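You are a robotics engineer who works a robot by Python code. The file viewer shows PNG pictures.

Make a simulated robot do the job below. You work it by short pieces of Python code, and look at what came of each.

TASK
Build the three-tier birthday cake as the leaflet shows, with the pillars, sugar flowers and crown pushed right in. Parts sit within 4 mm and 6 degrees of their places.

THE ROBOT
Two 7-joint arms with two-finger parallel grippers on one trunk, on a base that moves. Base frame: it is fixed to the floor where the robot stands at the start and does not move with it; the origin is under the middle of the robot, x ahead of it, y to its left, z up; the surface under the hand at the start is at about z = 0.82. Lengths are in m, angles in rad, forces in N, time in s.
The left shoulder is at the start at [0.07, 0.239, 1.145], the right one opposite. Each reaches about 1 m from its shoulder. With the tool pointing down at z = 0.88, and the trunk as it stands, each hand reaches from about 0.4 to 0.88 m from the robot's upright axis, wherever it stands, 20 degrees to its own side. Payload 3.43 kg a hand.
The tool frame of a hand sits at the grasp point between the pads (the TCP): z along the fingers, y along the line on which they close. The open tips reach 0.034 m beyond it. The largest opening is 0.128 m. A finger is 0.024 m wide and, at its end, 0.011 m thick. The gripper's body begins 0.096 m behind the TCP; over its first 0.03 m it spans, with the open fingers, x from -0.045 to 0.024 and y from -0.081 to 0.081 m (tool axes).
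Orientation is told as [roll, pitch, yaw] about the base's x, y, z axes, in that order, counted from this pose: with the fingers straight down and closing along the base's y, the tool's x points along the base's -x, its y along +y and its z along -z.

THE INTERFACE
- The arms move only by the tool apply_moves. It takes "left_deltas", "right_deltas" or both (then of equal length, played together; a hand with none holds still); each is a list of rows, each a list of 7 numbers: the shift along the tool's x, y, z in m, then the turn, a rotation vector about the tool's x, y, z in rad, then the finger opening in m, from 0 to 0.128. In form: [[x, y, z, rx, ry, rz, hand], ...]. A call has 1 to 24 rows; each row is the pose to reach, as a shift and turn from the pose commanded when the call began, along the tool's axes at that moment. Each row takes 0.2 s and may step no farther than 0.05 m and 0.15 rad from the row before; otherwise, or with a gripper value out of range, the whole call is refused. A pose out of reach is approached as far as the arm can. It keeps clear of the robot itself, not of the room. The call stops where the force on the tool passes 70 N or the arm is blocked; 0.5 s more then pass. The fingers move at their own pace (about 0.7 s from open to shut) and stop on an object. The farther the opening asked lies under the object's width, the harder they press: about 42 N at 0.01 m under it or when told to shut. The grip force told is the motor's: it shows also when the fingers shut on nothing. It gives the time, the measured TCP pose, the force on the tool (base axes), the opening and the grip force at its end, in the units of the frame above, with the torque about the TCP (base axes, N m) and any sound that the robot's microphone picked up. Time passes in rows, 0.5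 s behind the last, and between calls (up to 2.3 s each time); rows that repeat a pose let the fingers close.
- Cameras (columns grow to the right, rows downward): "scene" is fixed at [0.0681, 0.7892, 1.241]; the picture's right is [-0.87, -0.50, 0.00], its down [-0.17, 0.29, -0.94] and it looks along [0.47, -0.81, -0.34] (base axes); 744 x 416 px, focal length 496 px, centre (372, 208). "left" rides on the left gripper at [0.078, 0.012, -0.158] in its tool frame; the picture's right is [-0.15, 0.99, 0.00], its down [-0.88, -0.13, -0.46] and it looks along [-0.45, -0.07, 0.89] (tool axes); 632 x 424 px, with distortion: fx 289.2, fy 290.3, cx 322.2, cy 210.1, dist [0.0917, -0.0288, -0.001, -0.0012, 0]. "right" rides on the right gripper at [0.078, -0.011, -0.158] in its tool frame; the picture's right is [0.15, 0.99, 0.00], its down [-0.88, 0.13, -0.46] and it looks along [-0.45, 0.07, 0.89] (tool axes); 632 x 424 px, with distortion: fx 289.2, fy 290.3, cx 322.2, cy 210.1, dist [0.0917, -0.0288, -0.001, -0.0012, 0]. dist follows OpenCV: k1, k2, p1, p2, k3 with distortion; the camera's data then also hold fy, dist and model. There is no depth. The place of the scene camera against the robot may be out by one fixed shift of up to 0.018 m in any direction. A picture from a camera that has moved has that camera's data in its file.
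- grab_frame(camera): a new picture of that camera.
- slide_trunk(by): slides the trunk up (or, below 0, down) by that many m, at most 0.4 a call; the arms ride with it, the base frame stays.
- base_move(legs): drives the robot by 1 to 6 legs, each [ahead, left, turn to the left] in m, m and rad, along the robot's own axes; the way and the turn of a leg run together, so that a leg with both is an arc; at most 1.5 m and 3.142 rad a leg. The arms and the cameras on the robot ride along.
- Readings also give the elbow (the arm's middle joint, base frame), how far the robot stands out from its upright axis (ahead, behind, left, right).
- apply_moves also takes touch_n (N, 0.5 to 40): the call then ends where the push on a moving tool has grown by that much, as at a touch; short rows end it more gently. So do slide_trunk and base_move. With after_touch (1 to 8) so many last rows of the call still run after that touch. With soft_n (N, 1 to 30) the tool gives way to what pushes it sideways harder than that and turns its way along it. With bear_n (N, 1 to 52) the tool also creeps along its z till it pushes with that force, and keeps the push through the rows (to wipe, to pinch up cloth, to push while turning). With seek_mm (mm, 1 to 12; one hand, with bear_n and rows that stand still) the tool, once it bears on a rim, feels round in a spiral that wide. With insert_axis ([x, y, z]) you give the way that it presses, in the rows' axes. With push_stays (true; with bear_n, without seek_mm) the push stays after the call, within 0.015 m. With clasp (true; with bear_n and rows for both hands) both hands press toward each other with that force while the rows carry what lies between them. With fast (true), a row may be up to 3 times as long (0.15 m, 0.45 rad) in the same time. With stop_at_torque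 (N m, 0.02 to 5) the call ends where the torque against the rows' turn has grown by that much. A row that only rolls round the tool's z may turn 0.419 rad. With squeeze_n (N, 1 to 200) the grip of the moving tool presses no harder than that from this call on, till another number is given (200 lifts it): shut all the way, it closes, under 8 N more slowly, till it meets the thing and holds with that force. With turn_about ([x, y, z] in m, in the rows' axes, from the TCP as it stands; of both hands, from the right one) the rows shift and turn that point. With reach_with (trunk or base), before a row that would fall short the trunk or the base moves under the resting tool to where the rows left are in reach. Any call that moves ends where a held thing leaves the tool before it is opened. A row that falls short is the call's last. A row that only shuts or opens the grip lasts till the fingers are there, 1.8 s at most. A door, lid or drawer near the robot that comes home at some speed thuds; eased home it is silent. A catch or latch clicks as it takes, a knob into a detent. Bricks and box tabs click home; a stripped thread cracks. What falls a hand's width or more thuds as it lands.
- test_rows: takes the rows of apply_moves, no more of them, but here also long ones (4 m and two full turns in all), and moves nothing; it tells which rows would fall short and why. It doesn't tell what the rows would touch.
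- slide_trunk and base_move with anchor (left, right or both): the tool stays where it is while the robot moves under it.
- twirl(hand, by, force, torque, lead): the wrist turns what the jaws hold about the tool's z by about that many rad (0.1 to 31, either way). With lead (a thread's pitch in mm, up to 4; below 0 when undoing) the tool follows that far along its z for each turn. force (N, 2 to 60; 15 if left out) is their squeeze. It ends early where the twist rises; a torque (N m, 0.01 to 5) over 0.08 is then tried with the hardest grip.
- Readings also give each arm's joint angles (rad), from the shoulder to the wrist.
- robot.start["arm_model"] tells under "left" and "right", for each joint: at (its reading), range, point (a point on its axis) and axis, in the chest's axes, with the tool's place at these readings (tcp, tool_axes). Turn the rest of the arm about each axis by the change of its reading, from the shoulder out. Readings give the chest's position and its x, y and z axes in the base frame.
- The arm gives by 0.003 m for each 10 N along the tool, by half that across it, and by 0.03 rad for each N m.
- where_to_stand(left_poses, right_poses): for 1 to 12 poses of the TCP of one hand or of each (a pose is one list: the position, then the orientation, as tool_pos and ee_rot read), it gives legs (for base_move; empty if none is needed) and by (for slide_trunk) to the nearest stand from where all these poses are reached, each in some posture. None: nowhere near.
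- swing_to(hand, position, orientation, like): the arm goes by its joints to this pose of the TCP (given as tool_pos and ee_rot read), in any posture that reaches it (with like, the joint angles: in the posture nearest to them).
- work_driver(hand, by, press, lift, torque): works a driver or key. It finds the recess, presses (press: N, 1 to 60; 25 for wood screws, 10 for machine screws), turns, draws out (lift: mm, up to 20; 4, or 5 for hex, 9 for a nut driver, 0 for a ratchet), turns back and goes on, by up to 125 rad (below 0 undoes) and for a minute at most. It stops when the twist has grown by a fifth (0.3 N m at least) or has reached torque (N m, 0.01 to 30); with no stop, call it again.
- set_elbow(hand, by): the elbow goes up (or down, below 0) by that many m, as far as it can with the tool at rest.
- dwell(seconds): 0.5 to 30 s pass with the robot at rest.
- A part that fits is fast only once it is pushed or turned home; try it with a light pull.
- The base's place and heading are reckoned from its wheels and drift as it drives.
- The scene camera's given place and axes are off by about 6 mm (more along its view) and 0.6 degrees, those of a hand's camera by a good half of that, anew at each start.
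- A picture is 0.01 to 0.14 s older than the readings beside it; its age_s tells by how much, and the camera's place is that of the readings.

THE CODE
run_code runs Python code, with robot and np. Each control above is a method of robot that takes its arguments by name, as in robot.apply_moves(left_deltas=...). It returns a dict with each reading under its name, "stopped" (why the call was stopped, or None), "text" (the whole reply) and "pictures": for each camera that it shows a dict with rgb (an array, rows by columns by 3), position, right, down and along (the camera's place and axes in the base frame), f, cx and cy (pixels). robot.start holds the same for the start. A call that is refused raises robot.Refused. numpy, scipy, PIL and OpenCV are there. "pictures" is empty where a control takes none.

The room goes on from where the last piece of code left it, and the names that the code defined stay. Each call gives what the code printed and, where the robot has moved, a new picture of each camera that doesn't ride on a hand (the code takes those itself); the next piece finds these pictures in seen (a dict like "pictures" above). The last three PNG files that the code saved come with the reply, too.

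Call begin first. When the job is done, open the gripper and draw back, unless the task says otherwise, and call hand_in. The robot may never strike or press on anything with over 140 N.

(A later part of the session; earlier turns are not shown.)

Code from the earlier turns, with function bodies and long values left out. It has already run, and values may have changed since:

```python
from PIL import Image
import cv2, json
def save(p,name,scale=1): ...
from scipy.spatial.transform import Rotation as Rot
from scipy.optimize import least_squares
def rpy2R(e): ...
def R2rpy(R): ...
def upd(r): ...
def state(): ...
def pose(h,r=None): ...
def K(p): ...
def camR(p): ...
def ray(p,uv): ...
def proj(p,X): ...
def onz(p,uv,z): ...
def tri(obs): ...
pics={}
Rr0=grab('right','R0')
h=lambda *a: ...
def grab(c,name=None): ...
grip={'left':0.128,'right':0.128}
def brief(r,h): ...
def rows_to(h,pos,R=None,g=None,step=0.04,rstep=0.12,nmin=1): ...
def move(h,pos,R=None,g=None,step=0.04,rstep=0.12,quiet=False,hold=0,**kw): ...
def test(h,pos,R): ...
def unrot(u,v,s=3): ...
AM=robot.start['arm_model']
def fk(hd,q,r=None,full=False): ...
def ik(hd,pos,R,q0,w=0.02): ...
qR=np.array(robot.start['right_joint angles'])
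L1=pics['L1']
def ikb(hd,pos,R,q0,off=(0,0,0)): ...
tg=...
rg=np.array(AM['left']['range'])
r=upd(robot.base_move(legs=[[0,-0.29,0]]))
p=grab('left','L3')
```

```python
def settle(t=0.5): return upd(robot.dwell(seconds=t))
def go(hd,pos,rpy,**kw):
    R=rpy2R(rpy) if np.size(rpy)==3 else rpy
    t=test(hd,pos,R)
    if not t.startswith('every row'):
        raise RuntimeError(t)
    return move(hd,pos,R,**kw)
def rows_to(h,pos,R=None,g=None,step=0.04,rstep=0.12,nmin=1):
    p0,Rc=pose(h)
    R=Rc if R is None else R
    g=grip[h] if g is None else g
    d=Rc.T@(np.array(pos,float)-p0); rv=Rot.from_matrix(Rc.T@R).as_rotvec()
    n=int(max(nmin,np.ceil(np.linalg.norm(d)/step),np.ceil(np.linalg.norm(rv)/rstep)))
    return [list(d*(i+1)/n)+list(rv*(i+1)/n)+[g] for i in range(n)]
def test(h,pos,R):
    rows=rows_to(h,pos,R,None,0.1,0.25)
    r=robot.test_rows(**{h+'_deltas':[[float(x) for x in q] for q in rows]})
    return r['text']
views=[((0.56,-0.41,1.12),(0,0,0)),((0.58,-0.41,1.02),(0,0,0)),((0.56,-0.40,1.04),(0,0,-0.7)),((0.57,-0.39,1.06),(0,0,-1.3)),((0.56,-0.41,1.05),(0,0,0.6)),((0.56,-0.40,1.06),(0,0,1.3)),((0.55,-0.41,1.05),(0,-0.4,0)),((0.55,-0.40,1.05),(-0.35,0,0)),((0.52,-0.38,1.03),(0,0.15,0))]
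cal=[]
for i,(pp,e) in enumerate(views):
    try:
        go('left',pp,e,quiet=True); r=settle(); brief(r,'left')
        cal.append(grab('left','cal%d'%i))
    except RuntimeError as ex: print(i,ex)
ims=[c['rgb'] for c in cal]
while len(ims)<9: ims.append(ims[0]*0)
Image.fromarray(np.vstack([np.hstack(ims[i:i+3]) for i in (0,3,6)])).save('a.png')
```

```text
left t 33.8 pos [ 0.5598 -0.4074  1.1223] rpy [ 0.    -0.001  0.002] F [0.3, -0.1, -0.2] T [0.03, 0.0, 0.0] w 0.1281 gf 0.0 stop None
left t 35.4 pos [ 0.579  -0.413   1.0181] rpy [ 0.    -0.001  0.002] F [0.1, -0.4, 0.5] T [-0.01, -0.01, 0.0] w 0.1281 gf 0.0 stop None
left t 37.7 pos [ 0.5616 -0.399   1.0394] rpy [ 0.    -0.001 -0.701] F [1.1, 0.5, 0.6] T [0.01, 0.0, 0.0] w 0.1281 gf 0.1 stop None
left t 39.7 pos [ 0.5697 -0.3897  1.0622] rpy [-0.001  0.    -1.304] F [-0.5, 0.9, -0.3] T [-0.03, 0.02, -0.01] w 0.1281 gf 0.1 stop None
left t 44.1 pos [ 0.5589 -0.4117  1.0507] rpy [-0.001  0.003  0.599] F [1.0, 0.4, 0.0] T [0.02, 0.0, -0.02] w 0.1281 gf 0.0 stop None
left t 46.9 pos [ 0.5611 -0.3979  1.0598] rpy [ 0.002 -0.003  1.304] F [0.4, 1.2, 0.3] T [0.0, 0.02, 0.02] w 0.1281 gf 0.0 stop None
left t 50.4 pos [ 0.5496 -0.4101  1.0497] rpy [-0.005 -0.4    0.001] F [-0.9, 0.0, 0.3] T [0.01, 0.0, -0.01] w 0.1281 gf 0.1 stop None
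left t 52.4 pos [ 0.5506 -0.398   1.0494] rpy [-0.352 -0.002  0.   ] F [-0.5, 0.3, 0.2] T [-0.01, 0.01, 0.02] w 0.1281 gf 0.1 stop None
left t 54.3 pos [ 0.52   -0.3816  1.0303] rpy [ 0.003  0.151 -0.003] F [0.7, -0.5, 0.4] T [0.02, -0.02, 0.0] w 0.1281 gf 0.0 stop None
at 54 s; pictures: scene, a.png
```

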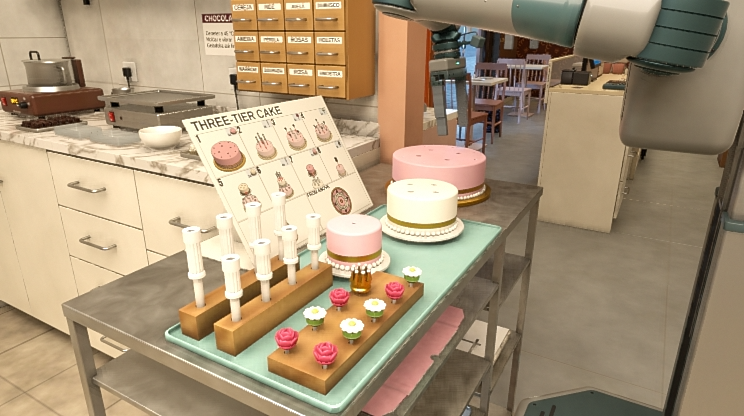

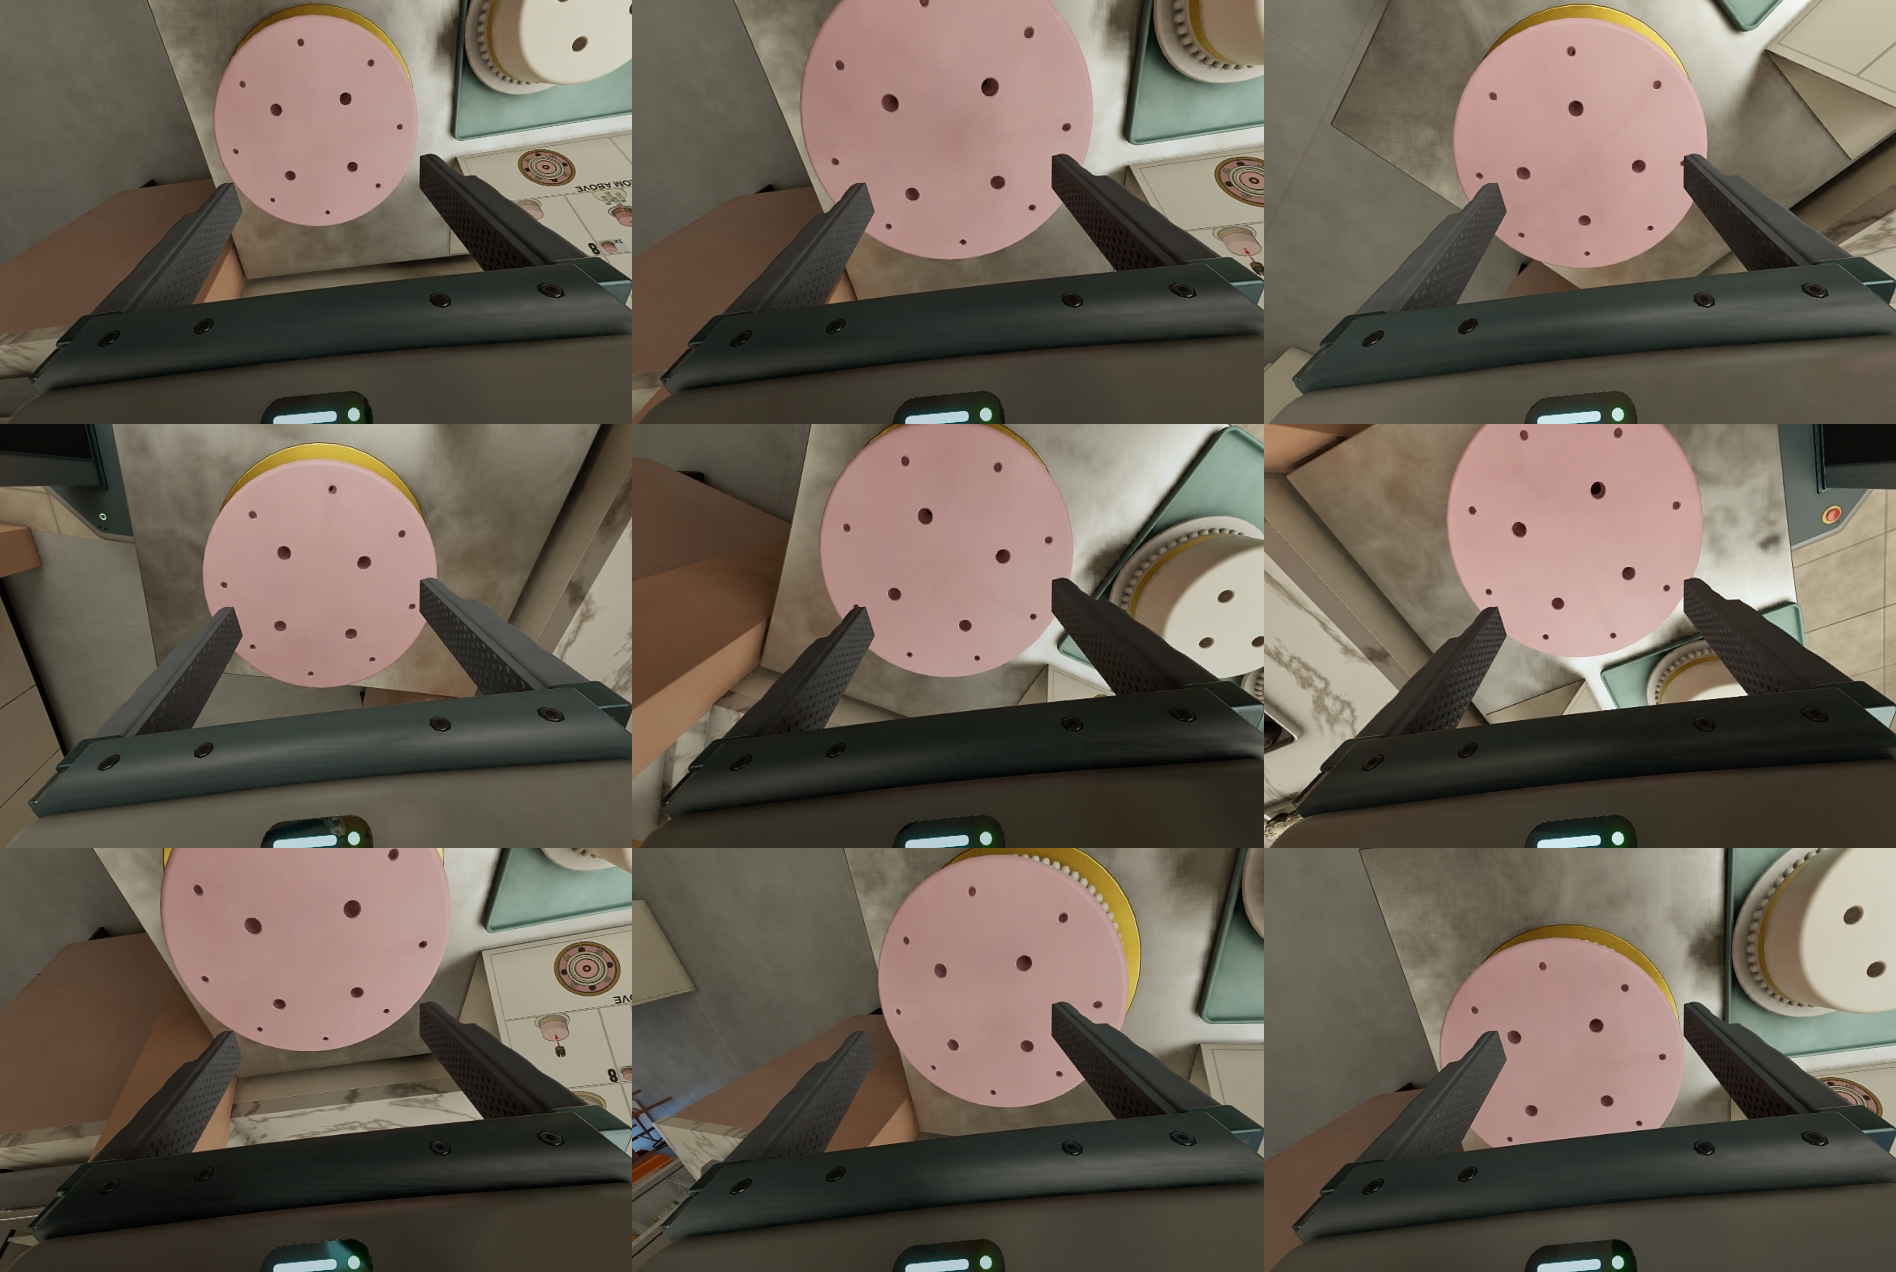

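```python
from scipy import ndimage as ndi
def blobs(p,amin=6,amax=700,ch=1,thr=0.78):
    g=p['rgb'][:,:,ch].astype(np.float32)
    bg=cv2.medianBlur(p['rgb'][:,:,ch].copy(),41).astype(np.float32)
    up=4
    ratio=cv2.resize(g/np.maximum(bg,1),None,fx=up,fy=up,interpolation=cv2.INTER_CUBIC)
    m=ndi.binary_fill_holes(ratio<thr)
    lab,n=ndi.label(m);out=[]
    for i,sl in enumerate(ndi.find_objects(lab)):
        mm=lab[sl]==i+1;a=mm.sum()/up**2
        if a<amin or a>amax: continue
        if sl[0].start==0 or sl[1].start==0: continue
        ys,xs=np.nonzero(mm);ys=ys+sl[0].start;xs=xs+sl[1].start
        C=np.cov(np.c_[xs,ys].T);ev=np.linalg.eigvalsh(C)
        if ev[0]<=0 or ev[1]/ev[0]>5 or abs(4*np.pi*np.sqrt(ev[0]*ev[1])/len(xs)-1)>0.05: continue
        out.append([(xs.mean()+.5)/up-.5,(ys.mean()+.5)/up-.5,a])
    return np.array(out).reshape(-1,3)
def holes_model(c,ang,r1=0.058,r2=0.102):
    big=[[c[0]+r1*np.cos(ang+np.pi/4+k*np.pi/2),c[1]+r1*np.sin(ang+np.pi/4+k*np.pi/2),c[2]] for k in range(4)]
    sm=[[c[0]+r2*np.cos(ang+k*np.pi/4),c[1]+r2*np.sin(ang+k*np.pi/4),c[2]] for k in range(8)]
    return np.array(big+sm)
def match(p,X,tol=10,**kw):
    b=blobs(p,**kw);uv=proj(p,X);out=[]
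    for j,u in enumerate(uv):
        if len(b)==0: break
        d=np.linalg.norm(b[:,:2]-u,axis=1);k=d.argmin()
        if d[k]<tol: out.append((j,b[k,:2],b[k,2]))
    return out
Xh=holes_model([0.565,-0.415,0.926],0)
obs=[match(c,Xh,14) for c in cal];print([len(o) for o in obs])
def corr(p,x):
    q=dict(p);Rc=camR(p)
    q['position']=p['position']+Rc@x[:3]
    Rn=Rc@Rot.from_rotvec(x[3:6]).as_matrix()
    q['right'],q['down'],q['along']=Rn.T
    if len(x)>6:
        q['f']=p['f']*(1+x[6]);q['fy']=p['fy']*(1+x[6])
    return q
def resid(x,nf=6):
    X=holes_model(x[:3],x[3],x[4],x[5]);out=[]
    for c,o in zip(cal,obs):
        q=corr(c,x[6:]);uv=proj(q,X)
        for j,u,a in o: out+=list(uv[j]-u)
    return np.array(out)
for n in (6,7):
    s=least_squares(resid,np.r_[0.565,-0.415,0.926,0,0.058,0.102,np.zeros(n)],x_scale=0.001,loss='soft_l1')
    print(s.x,np.sqrt(np.mean(s.fun**2)))
    k=0
    for o in obs:
        e=s.fun[k:k+2*len(o)].reshape(-1,2);k+=2*len(o);print('  ',e.mean(0),e.std(0))
    if n==6: s6=s
```

```text
[12, 11, 11, 12, 11, 12, 10, 12, 10]
[ 0.5672 -0.4198  0.9196  0.0063  0.059   0.1036 -0.0026 -0.0005 -0.0033 -0.002  -0.0008 -0.0045] 0.32721809834770954
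   [0.0322 0.1371] [0.2794 0.2847]
   [0.2728 0.1268] [0.1392 0.1633]
   [ 0.1922 -0.3032] [0.0898 0.0944]
   [ 0.2803 -0.0798] [0.1046 0.132 ]
   [0.0762 0.2034] [0.2092 0.2073]
   [0.3696 0.1173] [0.0777 0.0785]
   [-0.4157 -0.2739] [0.2117 0.2443]
   [-0.5309 -0.2757] [0.1749 0.0768]
   [-0.4011  0.39  ] [0.1315 0.0582]
[ 0.5672 -0.4198  0.9196  0.0064  0.059   0.1036 -0.0027 -0.0005 -0.0028 -0.0023 -0.0008 -0.0045 -0.0021] 0.32694527877726276
   [0.032  0.1599] [0.2593 0.2728]
   [0.2753 0.1202] [0.1346 0.1501]
   [ 0.1939 -0.3083] [0.0973 0.103 ]
   [ 0.2787 -0.0804] [0.095  0.1338]
   [0.0733 0.2034] [0.2155 0.2043]
   [0.3697 0.12  ] [0.0877 0.093 ]
   [-0.4193 -0.2744] [0.2301 0.2645]
   [-0.5307 -0.2748] [0.1667 0.0775]
   [-0.3983  0.3774] [0.1221 0.0603]
at 54 s; pictures: none, as the robot has not moved
```

```python
sv=[((0.53,-0.22,1.12),(0,0,0)),((0.48,-0.10,1.08),(0,0,0.2)),((0.49,0.08,1.08),(0,0,0.4)),((0.53,0.24,1.10),(0,0,0.5)),((0.55,0.37,1.09),(0,0,0.8)),((0.52,0.28,1.08),(0,0,1.5)),((0.42,0.33,1.06),(0,0,0.8)),((0.40,0.22,1.04),(0,0,0.5)),((0.40,0.26,1.06),(0,0,1.5))]
sur=[]
for i,(pp,e) in enumerate(sv):
    try:
        go('left',pp,e,quiet=True); r=settle(); brief(r,'left'); print(r['left_joint angles'])
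        sur.append(grab('left','sur%d'%i))
    except RuntimeError as ex: print(i,ex)
ims=[c['rgb'] for c in sur]
while len(ims)<9: ims.append(ims[0]*0)
Image.fromarray(np.vstack([np.hstack(ims[i:i+3]) for i in (0,3,6)])).save('a.png')
```

```text
left t 56.9 pos [ 0.5307 -0.2179  1.1188] rpy [ 0.005  0.004 -0.001] F [-0.2, -0.1, -0.4] T [-0.03, 0.03, -0.03] w 0.1281 gf 0.0 stop None
[1.908, 0.452, -1.693, 1.906, -1.276, 1.503, -1.723]
left t 59.0 pos [ 0.4776 -0.1011  1.0827] rpy [-0.004 -0.005  0.205] F [0.8, 0.3, 0.8] T [0.02, -0.01, 0.03] w 0.1281 gf 0.0 stop None
[1.901, 0.77, -1.749, 2.197, -1.358, 1.471, -1.545]
left t 61.8 pos [0.4932 0.0783 1.0777] rpy [-0.005  0.003  0.398] F [0.4, 0.1, 0.1] T [-0.01, -0.04, 0.0] w 0.1281 gf 0.1 stop None
[1.93, 1.152, -1.813, 2.096, -1.401, 1.569, -1.82]
left t 64.0 pos [0.5282 0.2395 1.0983] rpy [ 0.005 -0.002  0.501] F [-0.5, -0.5, 0.0] T [-0.02, -0.01, -0.02] w 0.1281 gf 0.1 stop None
[1.953, 1.286, -1.801, 1.742, -1.449, 1.689, -2.196]
left t 66.0 pos [0.5479 0.3707 1.0912] rpy [-0.002 -0.002  0.797] F [0.7, -0.1, -0.2] T [0.0, 0.02, 0.01] w 0.1281 gf 0.1 stop None
[1.958, 1.288, -1.854, 1.349, -1.489, 1.677, -2.299]
left t 68.3 pos [0.5215 0.2802 1.0819] rpy [0.01  0.002 1.501] F [0.4, 0.1, -0.6] T [0.02, -0.01, -0.01] w 0.1281 gf 0.1 stop None
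[1.939, 1.328, -1.819, 1.672, -1.471, 1.677, -1.307]
left t 70.6 pos [0.4208 0.3304 1.058 ] rpy [-0.005 -0.001  0.801] F [0.6, 0.1, -0.6] T [-0.02, -0.01, 0.03] w 0.1281 gf 0.1 stop None
[1.922, 1.602, -1.759, 1.847, -1.536, 1.719, -2.096]
left t 72.3 pos [0.3987 0.2223 1.0389] rpy [ 0.    -0.001  0.502] F [-0.5, -0.4, -0.1] T [0.04, 0.0, -0.01] w 0.1281 gf 0.1 stop None
[1.845, 1.573, -1.74, 2.159, -1.515, 1.656, -2.058]
left t 75.2 pos [0.4006 0.2564 1.0606] rpy [ 0.    -0.005  1.498] F [0.3, -0.2, 0.2] T [-0.03, -0.06, -0.01] w 0.1281 gf 0.0 stop None
[1.813, 1.599, -1.641, 2.072, -1.497, 1.724, -1.164]
at 75 s; pictures: scene, a.png
```

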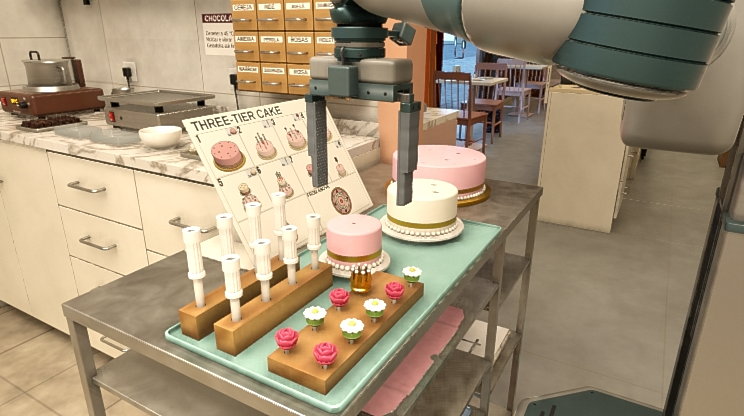

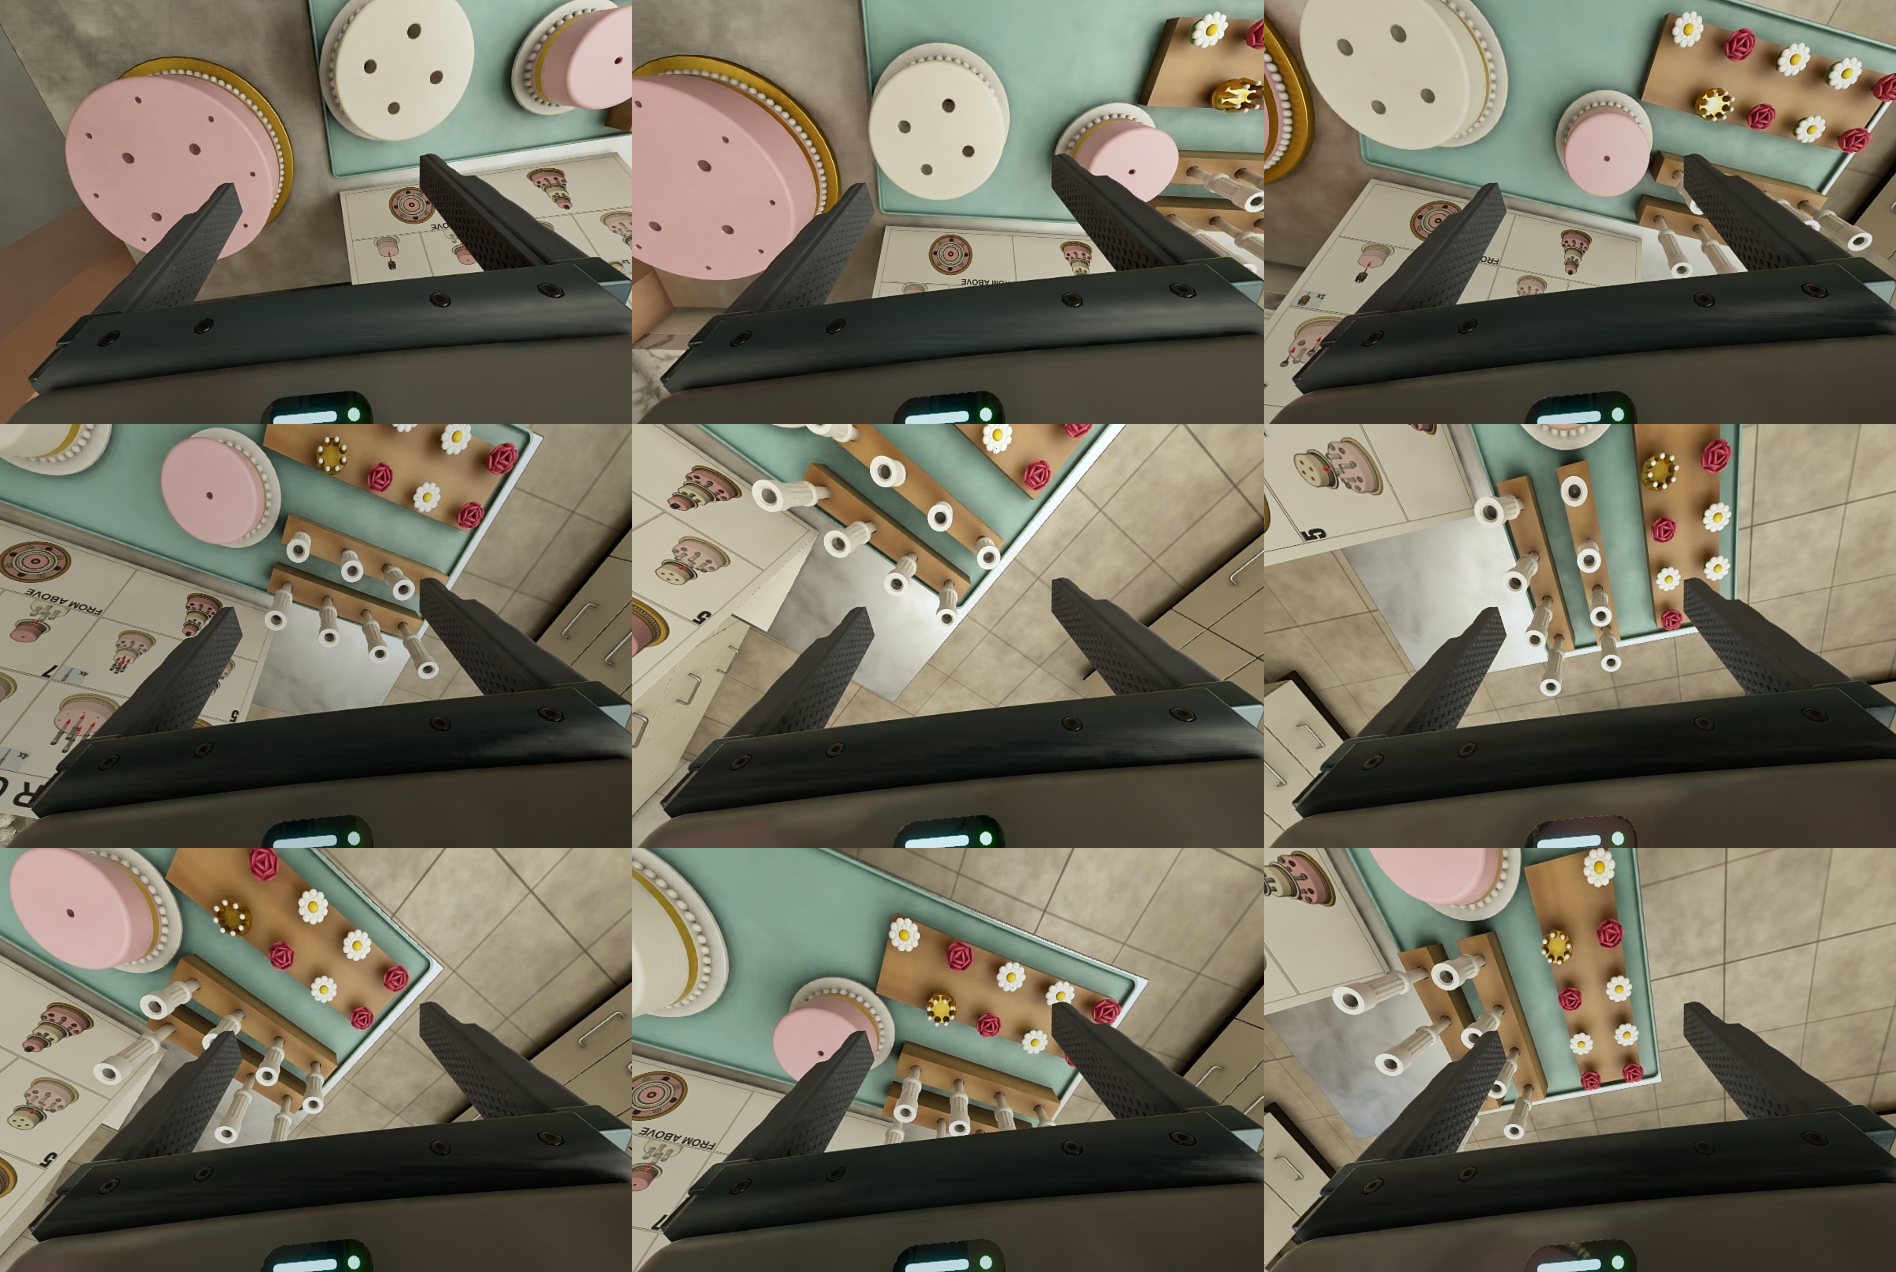

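```python
pp_={3:{'A0':(298,550),'A1':(352,571),'A2':(404,589),'B0':(276,620),'B1':(329,637),'B2':(378,653),'B3':(428,669)},
4:{'A1':(885,471),'A2':(940,518),'A3':(988,556),'B0':(768,495),'B1':(838,543),'B2':(896,582),'B3':(947,618)},
5:{'A0':(1574,491),'A1':(1589,560),'A2':(1601,615),'A3':(1611,662),'B0':(1489,512),'B1':(1515,582),'B2':(1534,638),'B3':(1551,687)},
6:{'A0':(153,1006),'A2':(268,1076),'A3':(313,1104),'B0':(108,1073),'B2':(226,1134)},
8:{'A0':(1444,975),'B0':(1348,999),'B1':(1387,1064),'A3':(1514,1131)}}
def ringc(p,uv,rad=14,frac=0.86):
    u,v=int(round(uv[0])),int(round(uv[1]));up=6
    pad=np.pad(p['rgb'],((30,30),(30,30),(0,0)),mode='edge')
    pt=pad[v+30-rad:v+30+rad+1,u+30-rad:u+30+rad+1].astype(np.float32).mean(2)
    big=cv2.resize(pt,None,fx=up,fy=up,interpolation=cv2.INTER_CUBIC)
    hi=np.percentile(big,92);c=big.shape[0]//2
    lab,n=ndi.label(big<hi*frac)
    sub=big[c-18:c+18,c-18:c+18];iy,ix=np.unravel_index(sub.argmin(),sub.shape)
    m=ndi.binary_fill_holes(lab==lab[c-18+iy,c-18+ix])
    cs,_=cv2.findContours(m.astype(np.uint8),cv2.RETR_EXTERNAL,cv2.CHAIN_APPROX_NONE)
    hull=cv2.convexHull(cs[0]);M=cv2.moments(hull)
    return np.array([(M['m10']/M['m00']+.5)/up-.5+u-rad,(M['m01']/M['m00']+.5)/up-.5+v-rad]),M['m00']/up**2
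pobs={};tiles=[]
for i,d in pp_.items():
    for k,uv in d.items():
        uv=np.array(uv)-[632*(i%3),424*(i//3)]
        c,a=ringc(sur[i],uv)
        ok=np.linalg.norm(c-uv)<2 and a<330
        if ok: pobs.setdefault(k,[]).append((i,c))
        t=cv2.resize(cv2.getRectSubPix(sur[i]['rgb'],(40,40),(float(c[0]),float(c[1]))),None,fx=5,fy=5,interpolation=cv2.INTER_CUBIC)
        cv2.circle(t,(100,100),2,(255,0,0) if ok else (0,0,255),-1);tiles.append(t)
while len(tiles)%8: tiles.append(tiles[0]*0)
Image.fromarray(np.vstack([np.hstack(tiles[i:i+8]) for i in range(0,len(tiles),8)])).save('a.png')
xc=s6.x[6:]
for k in sorted(pobs):
    X,e=tri([(corr(sur[i],xc),c) for i,c in pobs[k]]);print(k,X,np.round(e,2))
```

```text
A0 [0.5193 0.2077 0.9537] [1.07 1.39]
A1 [0.5188 0.2675 0.9579] [1.28 1.21 0.97]
A2 [0.5184 0.3276 0.9575] [1.27 1.1  0.84 0.18]
A3 [0.5182 0.3873 0.9581] [0.81 0.71 0.56 0.62]
B0 [0.5894 0.2079 0.9826] [1.34 1.38 1.33 0.1 ]
B1 [0.588  0.2683 0.9852] [1.04 1.27]
B2 [1.4858 0.5163 0.0595] [0.]
B3 [0.5878 0.3878 0.9831] [1.2  1.02 0.58]
at 75 s; pictures: a.png
```

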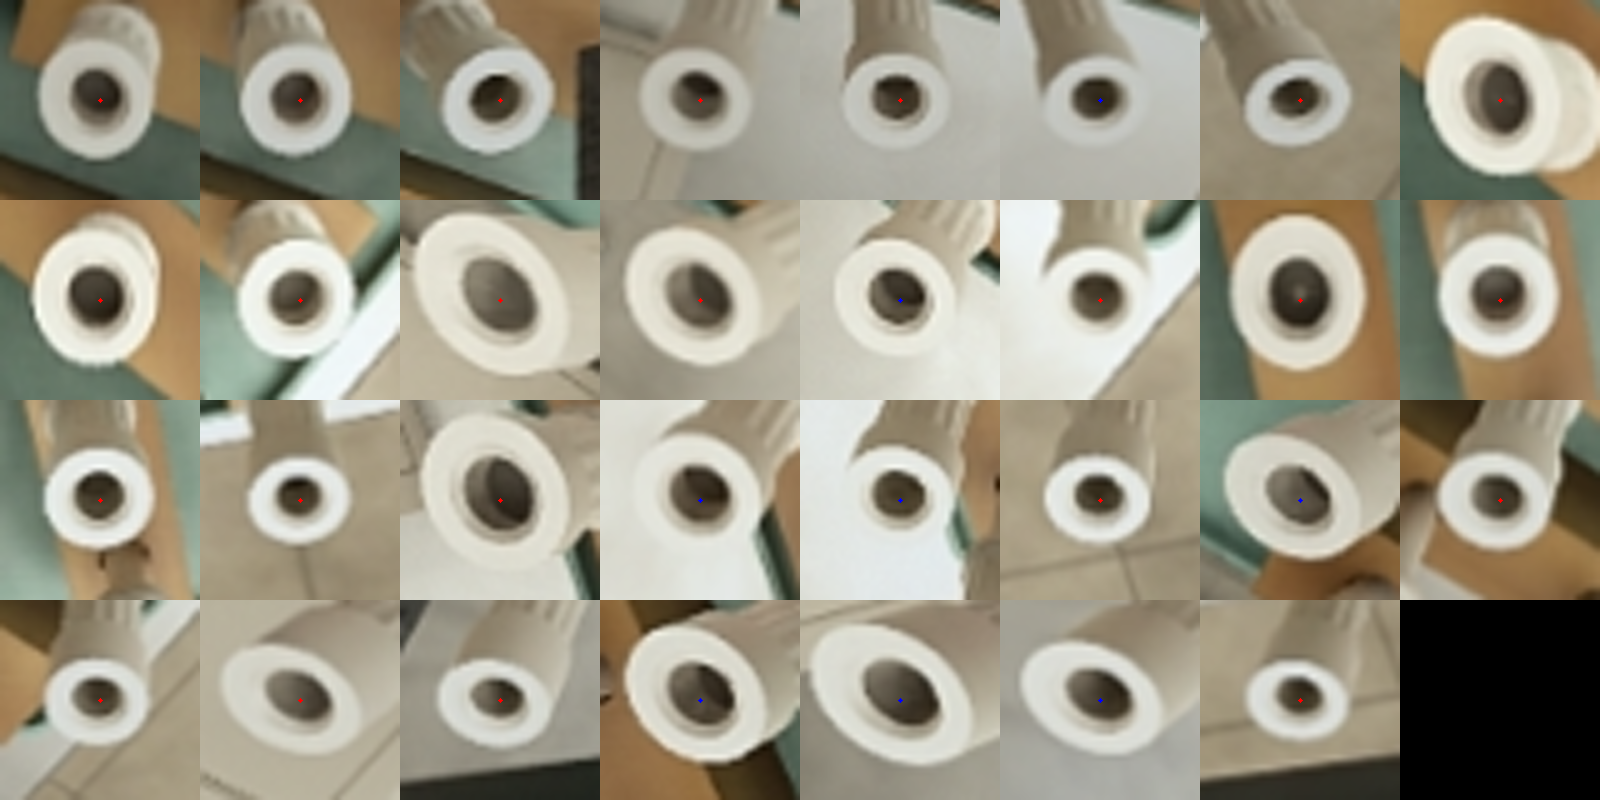

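```python
allv=cal+sur+[pics['L3']]
def yellow(p):
    im=cv2.resize(p['rgb'],None,fx=4,fy=4,interpolation=cv2.INTER_CUBIC).astype(int)
    m=(im[:,:,0]>170)&(im[:,:,1]>140)&(im[:,:,0]-im[:,:,2]>70)
    lab,n=ndi.label(ndi.binary_fill_holes(m));out=[]
    for i,sl in enumerate(ndi.find_objects(lab)):
        mm=lab[sl]==i+1;a=mm.sum()/16
        if 25<a<160:
            ys,xs=np.nonzero(mm);out.append([(xs.mean()+sl[1].start+.5)/4-.5,(ys.mean()+sl[0].start+.5)/4-.5,a])
    return np.array(out).reshape(-1,3)
Xh=holes_model(s6.x[:3],s6.x[3],s6.x[4],s6.x[5])
Xm=np.array([[0.4413,-0.1091,0.925],[0.4656,-0.1545,0.925],[0.488,-0.0845,0.925],[0.512,-0.1306,0.925]])+[0.002,-0.004,0]
Xt=np.array([[0.508,0.108,0.912]])
feat={};O=[]
for j,x in enumerate(Xh): feat['h%d'%j]=x
for j,x in enumerate(Xm): feat['m%d'%j]=x
feat['t']=Xt[0]
names=list(feat)
for i,p in enumerate(allv):
    for j,u,a in match(corr(p,xc),np.array([feat[n] for n in names]),8): O.append((i,names[j],u))
# daisies
dz={'D0':[(2,(1687-1264,30)),(7,(904-632,935-848))],'D1':[(6,(313,907-848)),(7,(1011-632,976-848))],'D2':[(6,(357,945-848)),(8,(1626-1264,1035-848))],'D3':[(6,(323,989-848)),(7,(1034-632,1042-848))]}
for k,v in dz.items():
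    X,e=tri([(corr(sur[i],xc),np.array(u)) for i,u in v]);feat[k]=X
    for i,p in enumerate(allv):
        b=yellow(p)
        if len(b):
            u=proj(corr(p,xc),X)[0];d=np.linalg.norm(b[:,:2]-u,axis=1)
            if d.min()<4: O.append((i,k,b[d.argmin(),:2]))
names=list(feat);idx={n:i for i,n in enumerate(names)}
byv={}
for i,n,u in O: byv.setdefault(i,[]).append((idx[n],u))
def bundle(x,sp=0.0005,sr=0.001,det=False):
    c=x[:6];X=x[6:6+3*len(names)].reshape(-1,3);V=x[6+3*len(names):].reshape(-1,6);out=[]
    for i,l in byv.items():
        q=corr(allv[i],c+V[i]);uv=proj(q,X[[j for j,u in l]])
        out.append(((uv-np.array([u for j,u in l]))/0.2).ravel())
    out.append((V/np.array([sp]*3+[sr]*3)).ravel())
    return np.concatenate(out)
x0=np.r_[xc,np.array([feat[n] for n in names]).ravel(),np.zeros(6*len(allv))]
sb=least_squares(bundle,x0,x_scale=0.001,loss='soft_l1',max_nfev=30)
print(sb.x[:6],np.sqrt(np.mean(sb.fun**2)))
XF=dict(zip(names,sb.x[6:6+3*len(names)].reshape(-1,3)))
for n in names: print(n,XF[n],sum(1 for o in O if o[1]==n))
print(sb.x[6+3*len(names):].reshape(-1,6)*1000)
print('r1',np.linalg.norm(XF['h0']-XF['h2'])/2,'r2',np.linalg.norm(XF['h4']-XF['h8'])/2)
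```

```text
[-0.0025 -0.0006 -0.002  -0.0015 -0.0012 -0.0005] 1.684486395437135
h0 [ 0.6089 -0.3781  0.9202] 11
h1 [ 0.5261 -0.3783  0.9201] 12
h2 [ 0.5263 -0.4612  0.9195] 11
h3 [ 0.6091 -0.461   0.9201] 12
h4 [ 0.6707 -0.4195  0.92  ] 10
h5 [ 0.6402 -0.3467  0.9203] 11
h6 [ 0.5673 -0.3167  0.9206] 12
h7 [ 0.4946 -0.347   0.9206] 11
h8 [ 0.4646 -0.4199  0.9197] 10
h9 [ 0.4951 -0.4927  0.9197] 11
h10 [ 0.568  -0.5228  0.9197] 10
h11 [ 0.6409 -0.4925  0.9194] 11
m0 [ 0.4429 -0.1126  0.9244] 4
m1 [ 0.4666 -0.159   0.9235] 6
m2 [ 0.4886 -0.0886  0.9241] 5
m3 [ 0.5128 -0.135   0.9234] 7
t [0.5067 0.1044 0.9113] 6
D0 [0.3669 0.1517 0.8768] 4
D1 [0.3663 0.2716 0.8768] 5
D2 [0.3661 0.3317 0.8772] 6
D3 [0.4262 0.3308 0.8795] 7
[[-0.0488  0.8507 -1.0796 -0.2356  0.0962 -0.0234]
 [ 0.1886  0.4364  0.4528 -0.1418  0.1038 -0.0212]
 [ 0.3616 -0.0039  0.3821  0.0273  0.1743 -0.0333]
 [ 0.4693  0.0571 -0.0949  0.0226  0.2532 -0.0384]
 [-0.2324  0.7452  0.1933 -0.3397  0.2866  0.5096]
 [-0.3077  0.4225  0.0775 -0.1662 -0.0883 -0.1461]
 [-0.4674  0.2011 -0.0987 -0.0717 -0.3341  0.2683]
 [-0.3678  0.0483  0.5671 -0.0479 -0.1363 -0.0656]
 [-0.1556  1.2935 -0.393  -0.2304  0.0596  0.4667]
 [-0.2467 -1.5678 -0.228   0.6723 -0.5214  1.0898]
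 [ 0.889  -0.5086  1.7591  0.1945  0.8745  0.2798]
 [-0.494  -0.309   0.6307 -0.1462 -0.7779  0.7079]
 [-0.4801 -0.5105 -0.1395  0.2793 -0.5126 -0.3505]
 [ 0.5328 -0.5787 -0.4547  0.3437  0.234   0.1061]
 [-0.0313  0.6827  0.2745 -0.3373 -0.0765  0.105 ]
 [-0.1138  0.081  -0.0156 -0.0282 -0.0694  0.0249]
 [-0.091  -1.2825 -0.0895  0.4814 -0.0298 -0.0069]
 [ 0.678  -0.0742  0.0302  0.0456  0.2681  0.0798]
 [ 0.1937 -0.0749 -0.6019  0.1572 -0.1623  0.6383]]
r1 0.05861273509119303 r2 0.10302237877258145
at 75 s; pictures: none, as the robot has not moved
```

```python
xc=sb.x[:6]
PIL={}
for k in sorted(pobs):
    if len(pobs[k])>1: PIL[k]=tri([(corr(sur[i],xc),c) for i,c in pobs[k]])[0];print(k,PIL[k])
S=grab('scene','S1')
Image.fromarray(S['rgb']).crop((165,180,445,400)).resize((1680,1320),Image.LANCZOS).save('a.png')
Image.fromarray(S['rgb']).crop((310,135,510,300)).resize((1600,1320),Image.LANCZOS).save('b.png')
# hole diameters
for i in (1,2):
    q=corr(cal[i],xc)
    for j,u,a in match(q,np.array([XF['h%d'%j] for j in range(12)]),4):
        A=onz(q,[u,u+[1,0],u+[0,1]],0.92);s=np.linalg.norm(np.cross(A[1]-A[0],A[2]-A[0]))
        print(j,round(2*np.sqrt(a*s/np.pi)*1000,1),end='; ')
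    print()
q=corr(sur[1],xc)
for j,u,a in match(q,np.array([XF['m%d'%j] for j in range(4)]+[XF['t']]),4):
    A=onz(q,[u,u+[1,0],u+[0,1]],0.92);s=np.linalg.norm(np.cross(A[1]-A[0],A[2]-A[0]))
    print(j,round(2*np.sqrt(a*s/np.pi)*1000,1),end='; ')
```

```text
A0 [0.5188 0.2081 0.9555]
A1 [0.5188 0.2679 0.9569]
A2 [0.5185 0.3279 0.9565]
A3 [0.5185 0.3876 0.9567]
B0 [0.5891 0.208  0.9813]
B1 [0.5881 0.2685 0.9839]
B3 [0.5883 0.3879 0.982 ]
0 14.3; 1 14.4; 2 14.2; 3 14.0; 4 7.1; 5 7.2; 6 7.5; 7 7.5; 9 6.8; 10 6.9; 11 6.9; 
0 14.2; 1 14.1; 2 14.0; 3 14.0; 4 6.9; 6 7.4; 7 7.5; 8 7.0; 9 7.0; 10 7.1; 11 6.8; 
0 14.0; 1 13.7; 2 14.1; 3 13.8; 4 7.2;
at 75 s; pictures: a.png, b.png
```

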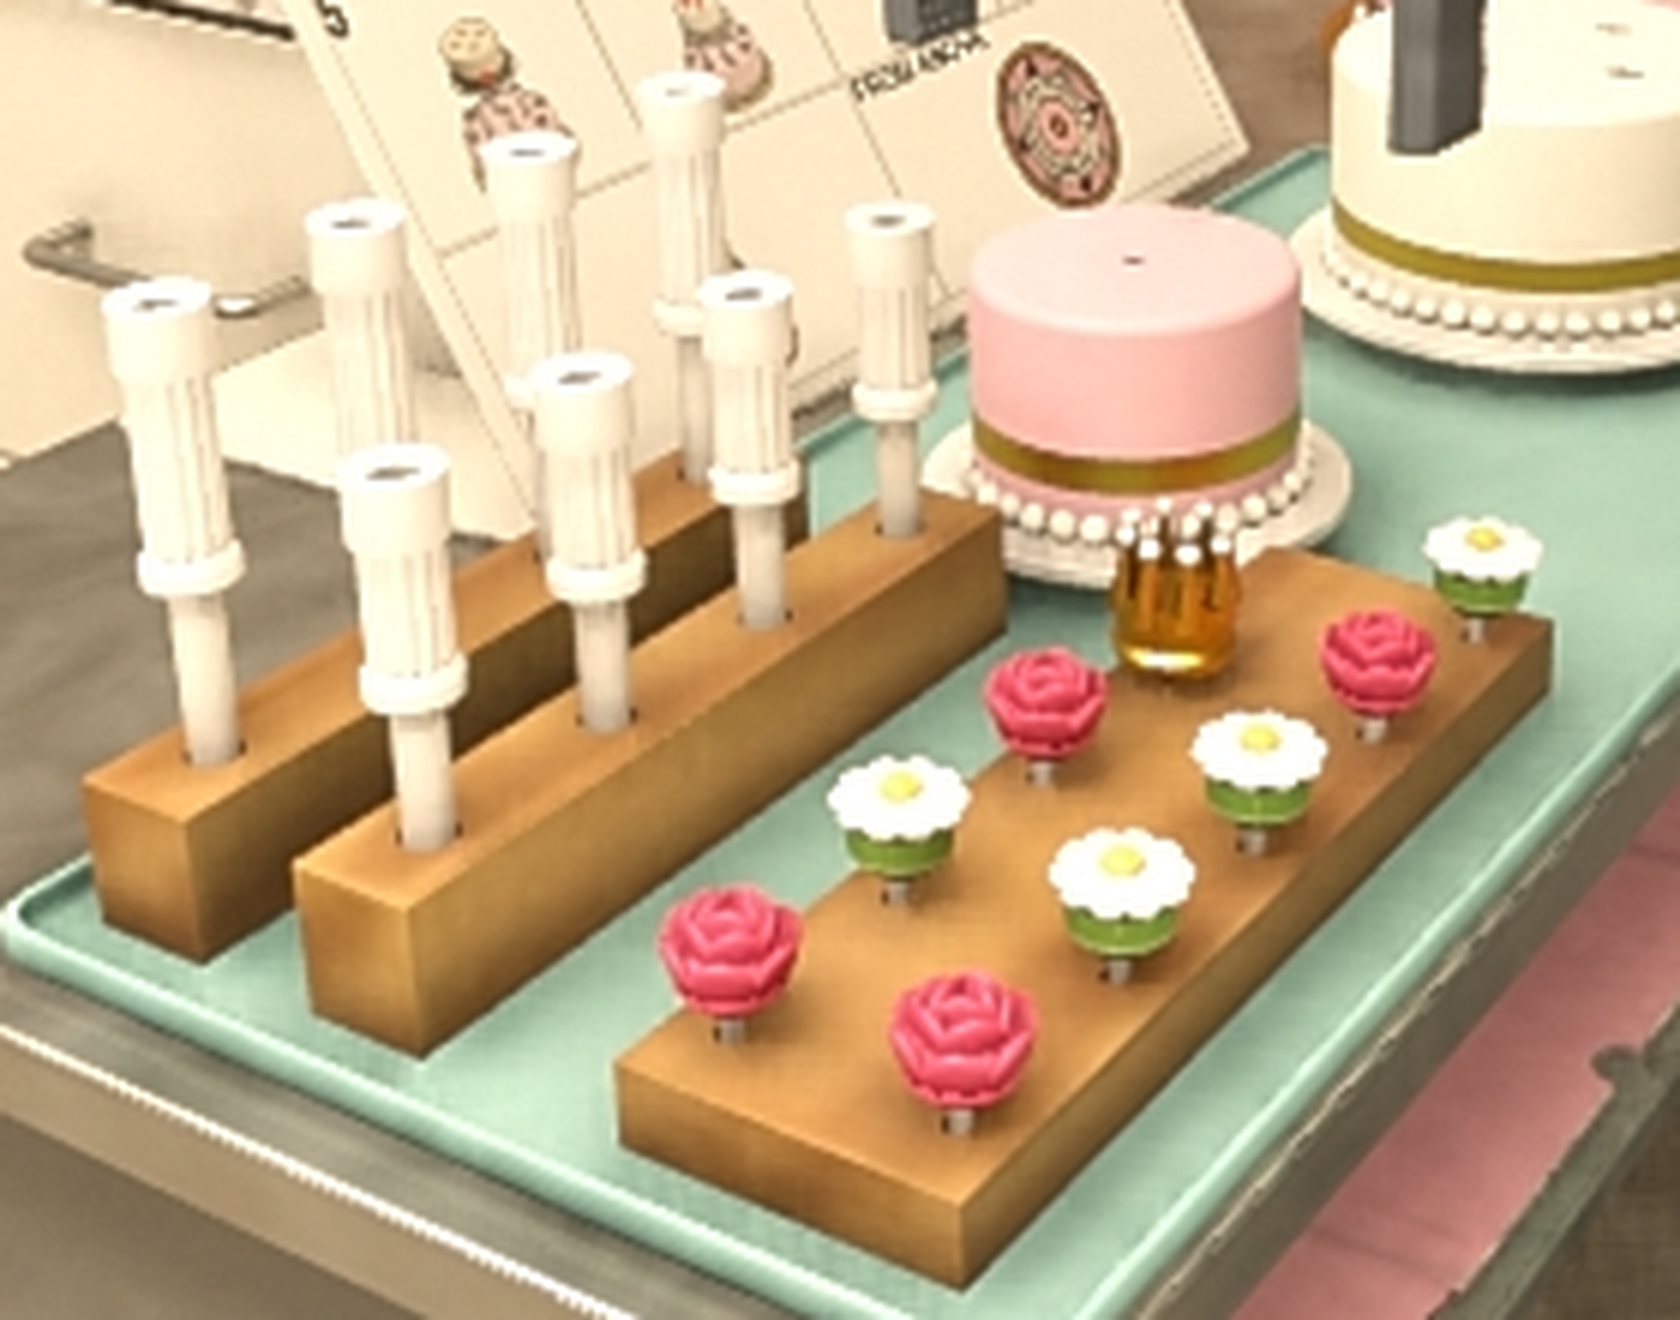

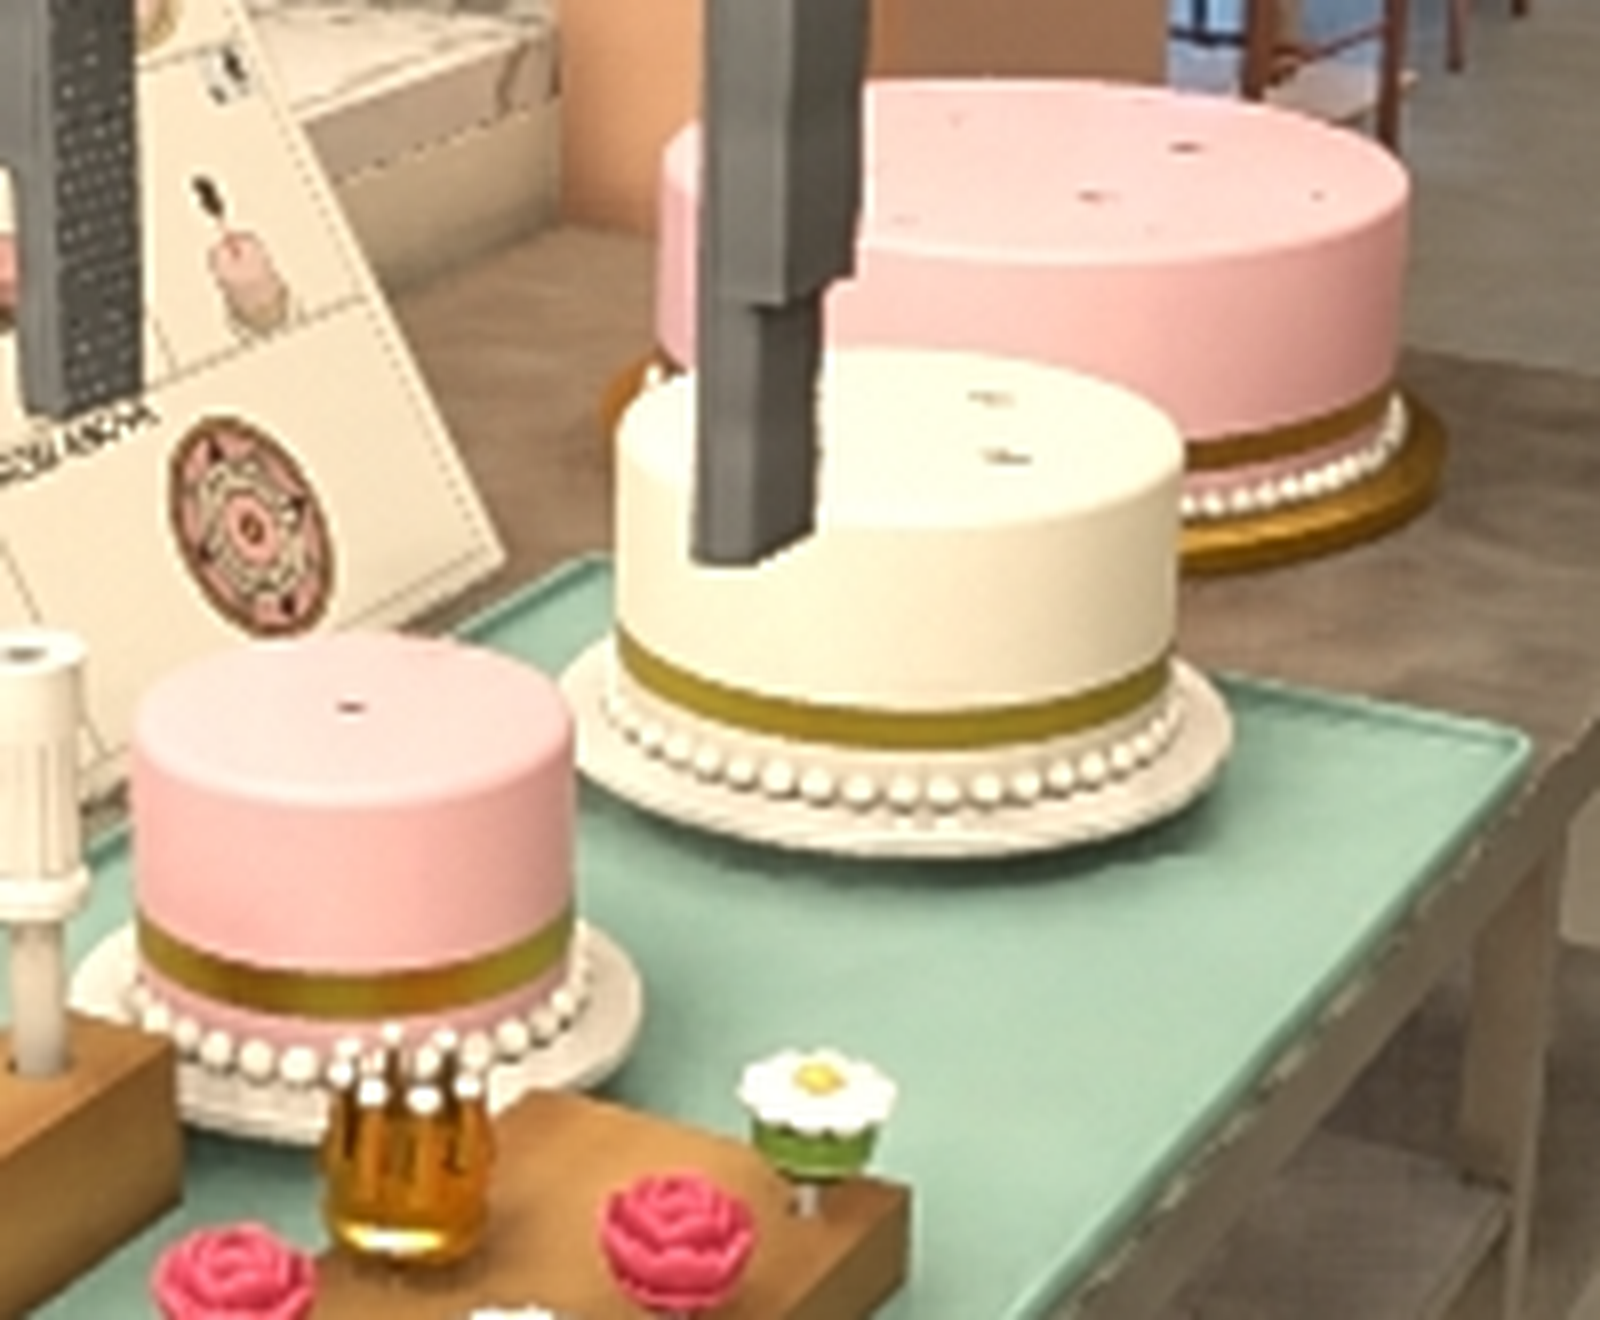

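```python
A=lambda u,v: np.array([165+u/6-.5,180+v/6-.5])
B=lambda u,v: np.array([310+u/8-.5,135+v/8-.5])
PB={'B%d'%i:np.array([0.5884,0.208+0.06*i,0.9835]) for i in range(4)}
PA={'A%d'%i:np.array([0.5186,0.208+0.0599*i,0.958]) for i in range(4)}
sp=[(PB['B3'],A(158,300)),(PB['B2'],A(354,220)),(PB['B1'],A(528,151)),(PB['B0'],A(679,90)),(PA['A3'],A(395,470)),(PA['A2'],A(582,376)),(PA['A1'],A(744,293)),(PA['A0'],A(888,219)),(XF['t'],A(1133,260)),(XF['D0'],A(1485,539)),(XF['D1'],A(1261,739)),(XF['D2'],A(1124,861)),(XF['D3'],A(901,788)),(XF['m0'],B(1007,457)),(XF['m1'],B(992,398)),(XF['h2'],B(1186,147)),(XF['h1'],B(1097,195)),(XF['h8'],B(1318,194))]
ss=least_squares(lambda x:(proj(corr(S,x),[a for a,b in sp])-np.array([b for a,b in sp])).ravel(),np.zeros(6),x_scale=.001)
xs_=ss.x;print(xs_,ss.fun.reshape(-1,2).round(1).T)
Sc=corr(S,xs_)
def zat(p,uv,xy):
    d=ray(p,uv)[0];t=((np.array(xy[:2])-p['position'][:2])@d[:2])/(d[:2]@d[:2]);return p['position'][2]+t*d[2]
def wid(p,u1,u2,X):
    d1=ray(p,u1)[0];d2=ray(p,u2)[0];return np.linalg.norm(np.cross(d1,d2))*np.linalg.norm(X-p['position'])
for nm,xy,pts in [('B3',PB['B3'],[(158,300),(166,365),(190,558),(192,578),(214,752)]),('A3',PA['A3'],[(395,470),(400,532),(412,675),(414,695),(428,838)]),('D2',XF['D2'],[(1124,861),(1122,875),(1118,930),(1115,972)]),('rose',[0.366,0.3917,0],[(965,995),(962,1040),(960,1080),(955,1122)]),('crown',[0.4265,0.2115,0],[(1178,530),(1175,590),(1172,650),(1168,685)])]:
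    print(nm,[round(zat(Sc,A(*u),xy),4) for u in pts])
print('cap',wid(Sc,A(342,490),A(452,485),PA['A3']),'shaft',wid(Sc,A(360,620),A(452,615),PA['A3']-[0,0,.03]),'collar',wid(Sc,A(359,685),A(468,680),PA['A3']-[0,0,.05]),'spike',wid(Sc,A(395,780),A(451,778),PA['A3']-[0,0,.07]))
print('daisy',wid(Sc,A(1048,875),A(1197,875),XF['D2']),wid(Sc,A(1064,930),A(1176,930),XF['D2']),'stem',wid(Sc,A(1108,968),A(1130,968),XF['D2']))
print('rose',wid(Sc,A(890,1035),A(1038,1035),np.array([0.366,0.3917,0.87])),'crown',wid(Sc,A(1112,615),A(1241,615),np.array([0.4265,0.2115,0.87])))
mc=np.mean([XF['m%d'%j] for j in range(4)],0)
print('top tier',wid(Sc,B(132,730),B(577,730),XF['t']),'plate',2*wid(Sc,B(355,1000),B(644,1000),XF['t']-[0,0,.07]),'mid',wid(Sc,B(615,440),B(1186,440),mc),'plate',2*wid(Sc,B(893,730),B(1236,730),mc-[0,0,.08]))
print('mid plate z',zat(Sc,B(1236,730),mc),'top plate z',zat(Sc,B(644,1000),XF['t']))
print('rack bottom',zat(Sc,A(424,1058),onz(Sc,A(410,905),0.865)[0]))
```

```text
[-0.0013  0.0026 -0.0149 -0.0067 -0.0017 -0.0034] [[-0.1  0.2 -0.   0.2 -0.2 -0.1  0.1 -0.   0.2 -0.5 -0.   0.   0.5 -0.3  0.   0.2 -0.2  0.3]
 [ 0.4  0.1 -0.3 -0.6  0.4  0.  -0.1  0.   0.9  0.2  0.5  0.6 -1.4 -1.4 -1.   0.3  0.7  0.6]]
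B3 [np.float64(0.9841), np.float64(0.968), np.float64(0.9188), np.float64(0.9136), np.float64(0.8668)]
A3 [np.float64(0.9585), np.float64(0.9435), np.float64(0.9078), np.float64(0.9027), np.float64(0.8655)]
D2 [np.float64(0.8781), np.float64(0.8746), np.float64(0.8605), np.float64(0.8495)]
rose [np.float64(0.8804), np.float64(0.8696), np.float64(0.8599), np.float64(0.8497)]
crown [np.float64(0.8906), np.float64(0.8731), np.float64(0.8554), np.float64(0.8449)]
cap 0.023123774677586695 shaft 0.01964469926555013 collar 0.02353894561314198 spike 0.012218426269959405
daisy 0.03256177878266121 0.024376452650930216 stem 0.004774741311918007
rose 0.029978528404609746 crown 0.03377770468220395
top tier 0.09953320598860818 plate 0.13318187299309878 mid 0.15079065861904023 plate 0.18448291155358304
mid plate z 0.8413015721582879 top plate z 0.8416777669776571
rack bottom 0.8247320546819574
at 75 s; pictures: none, as the robot has not moved
```

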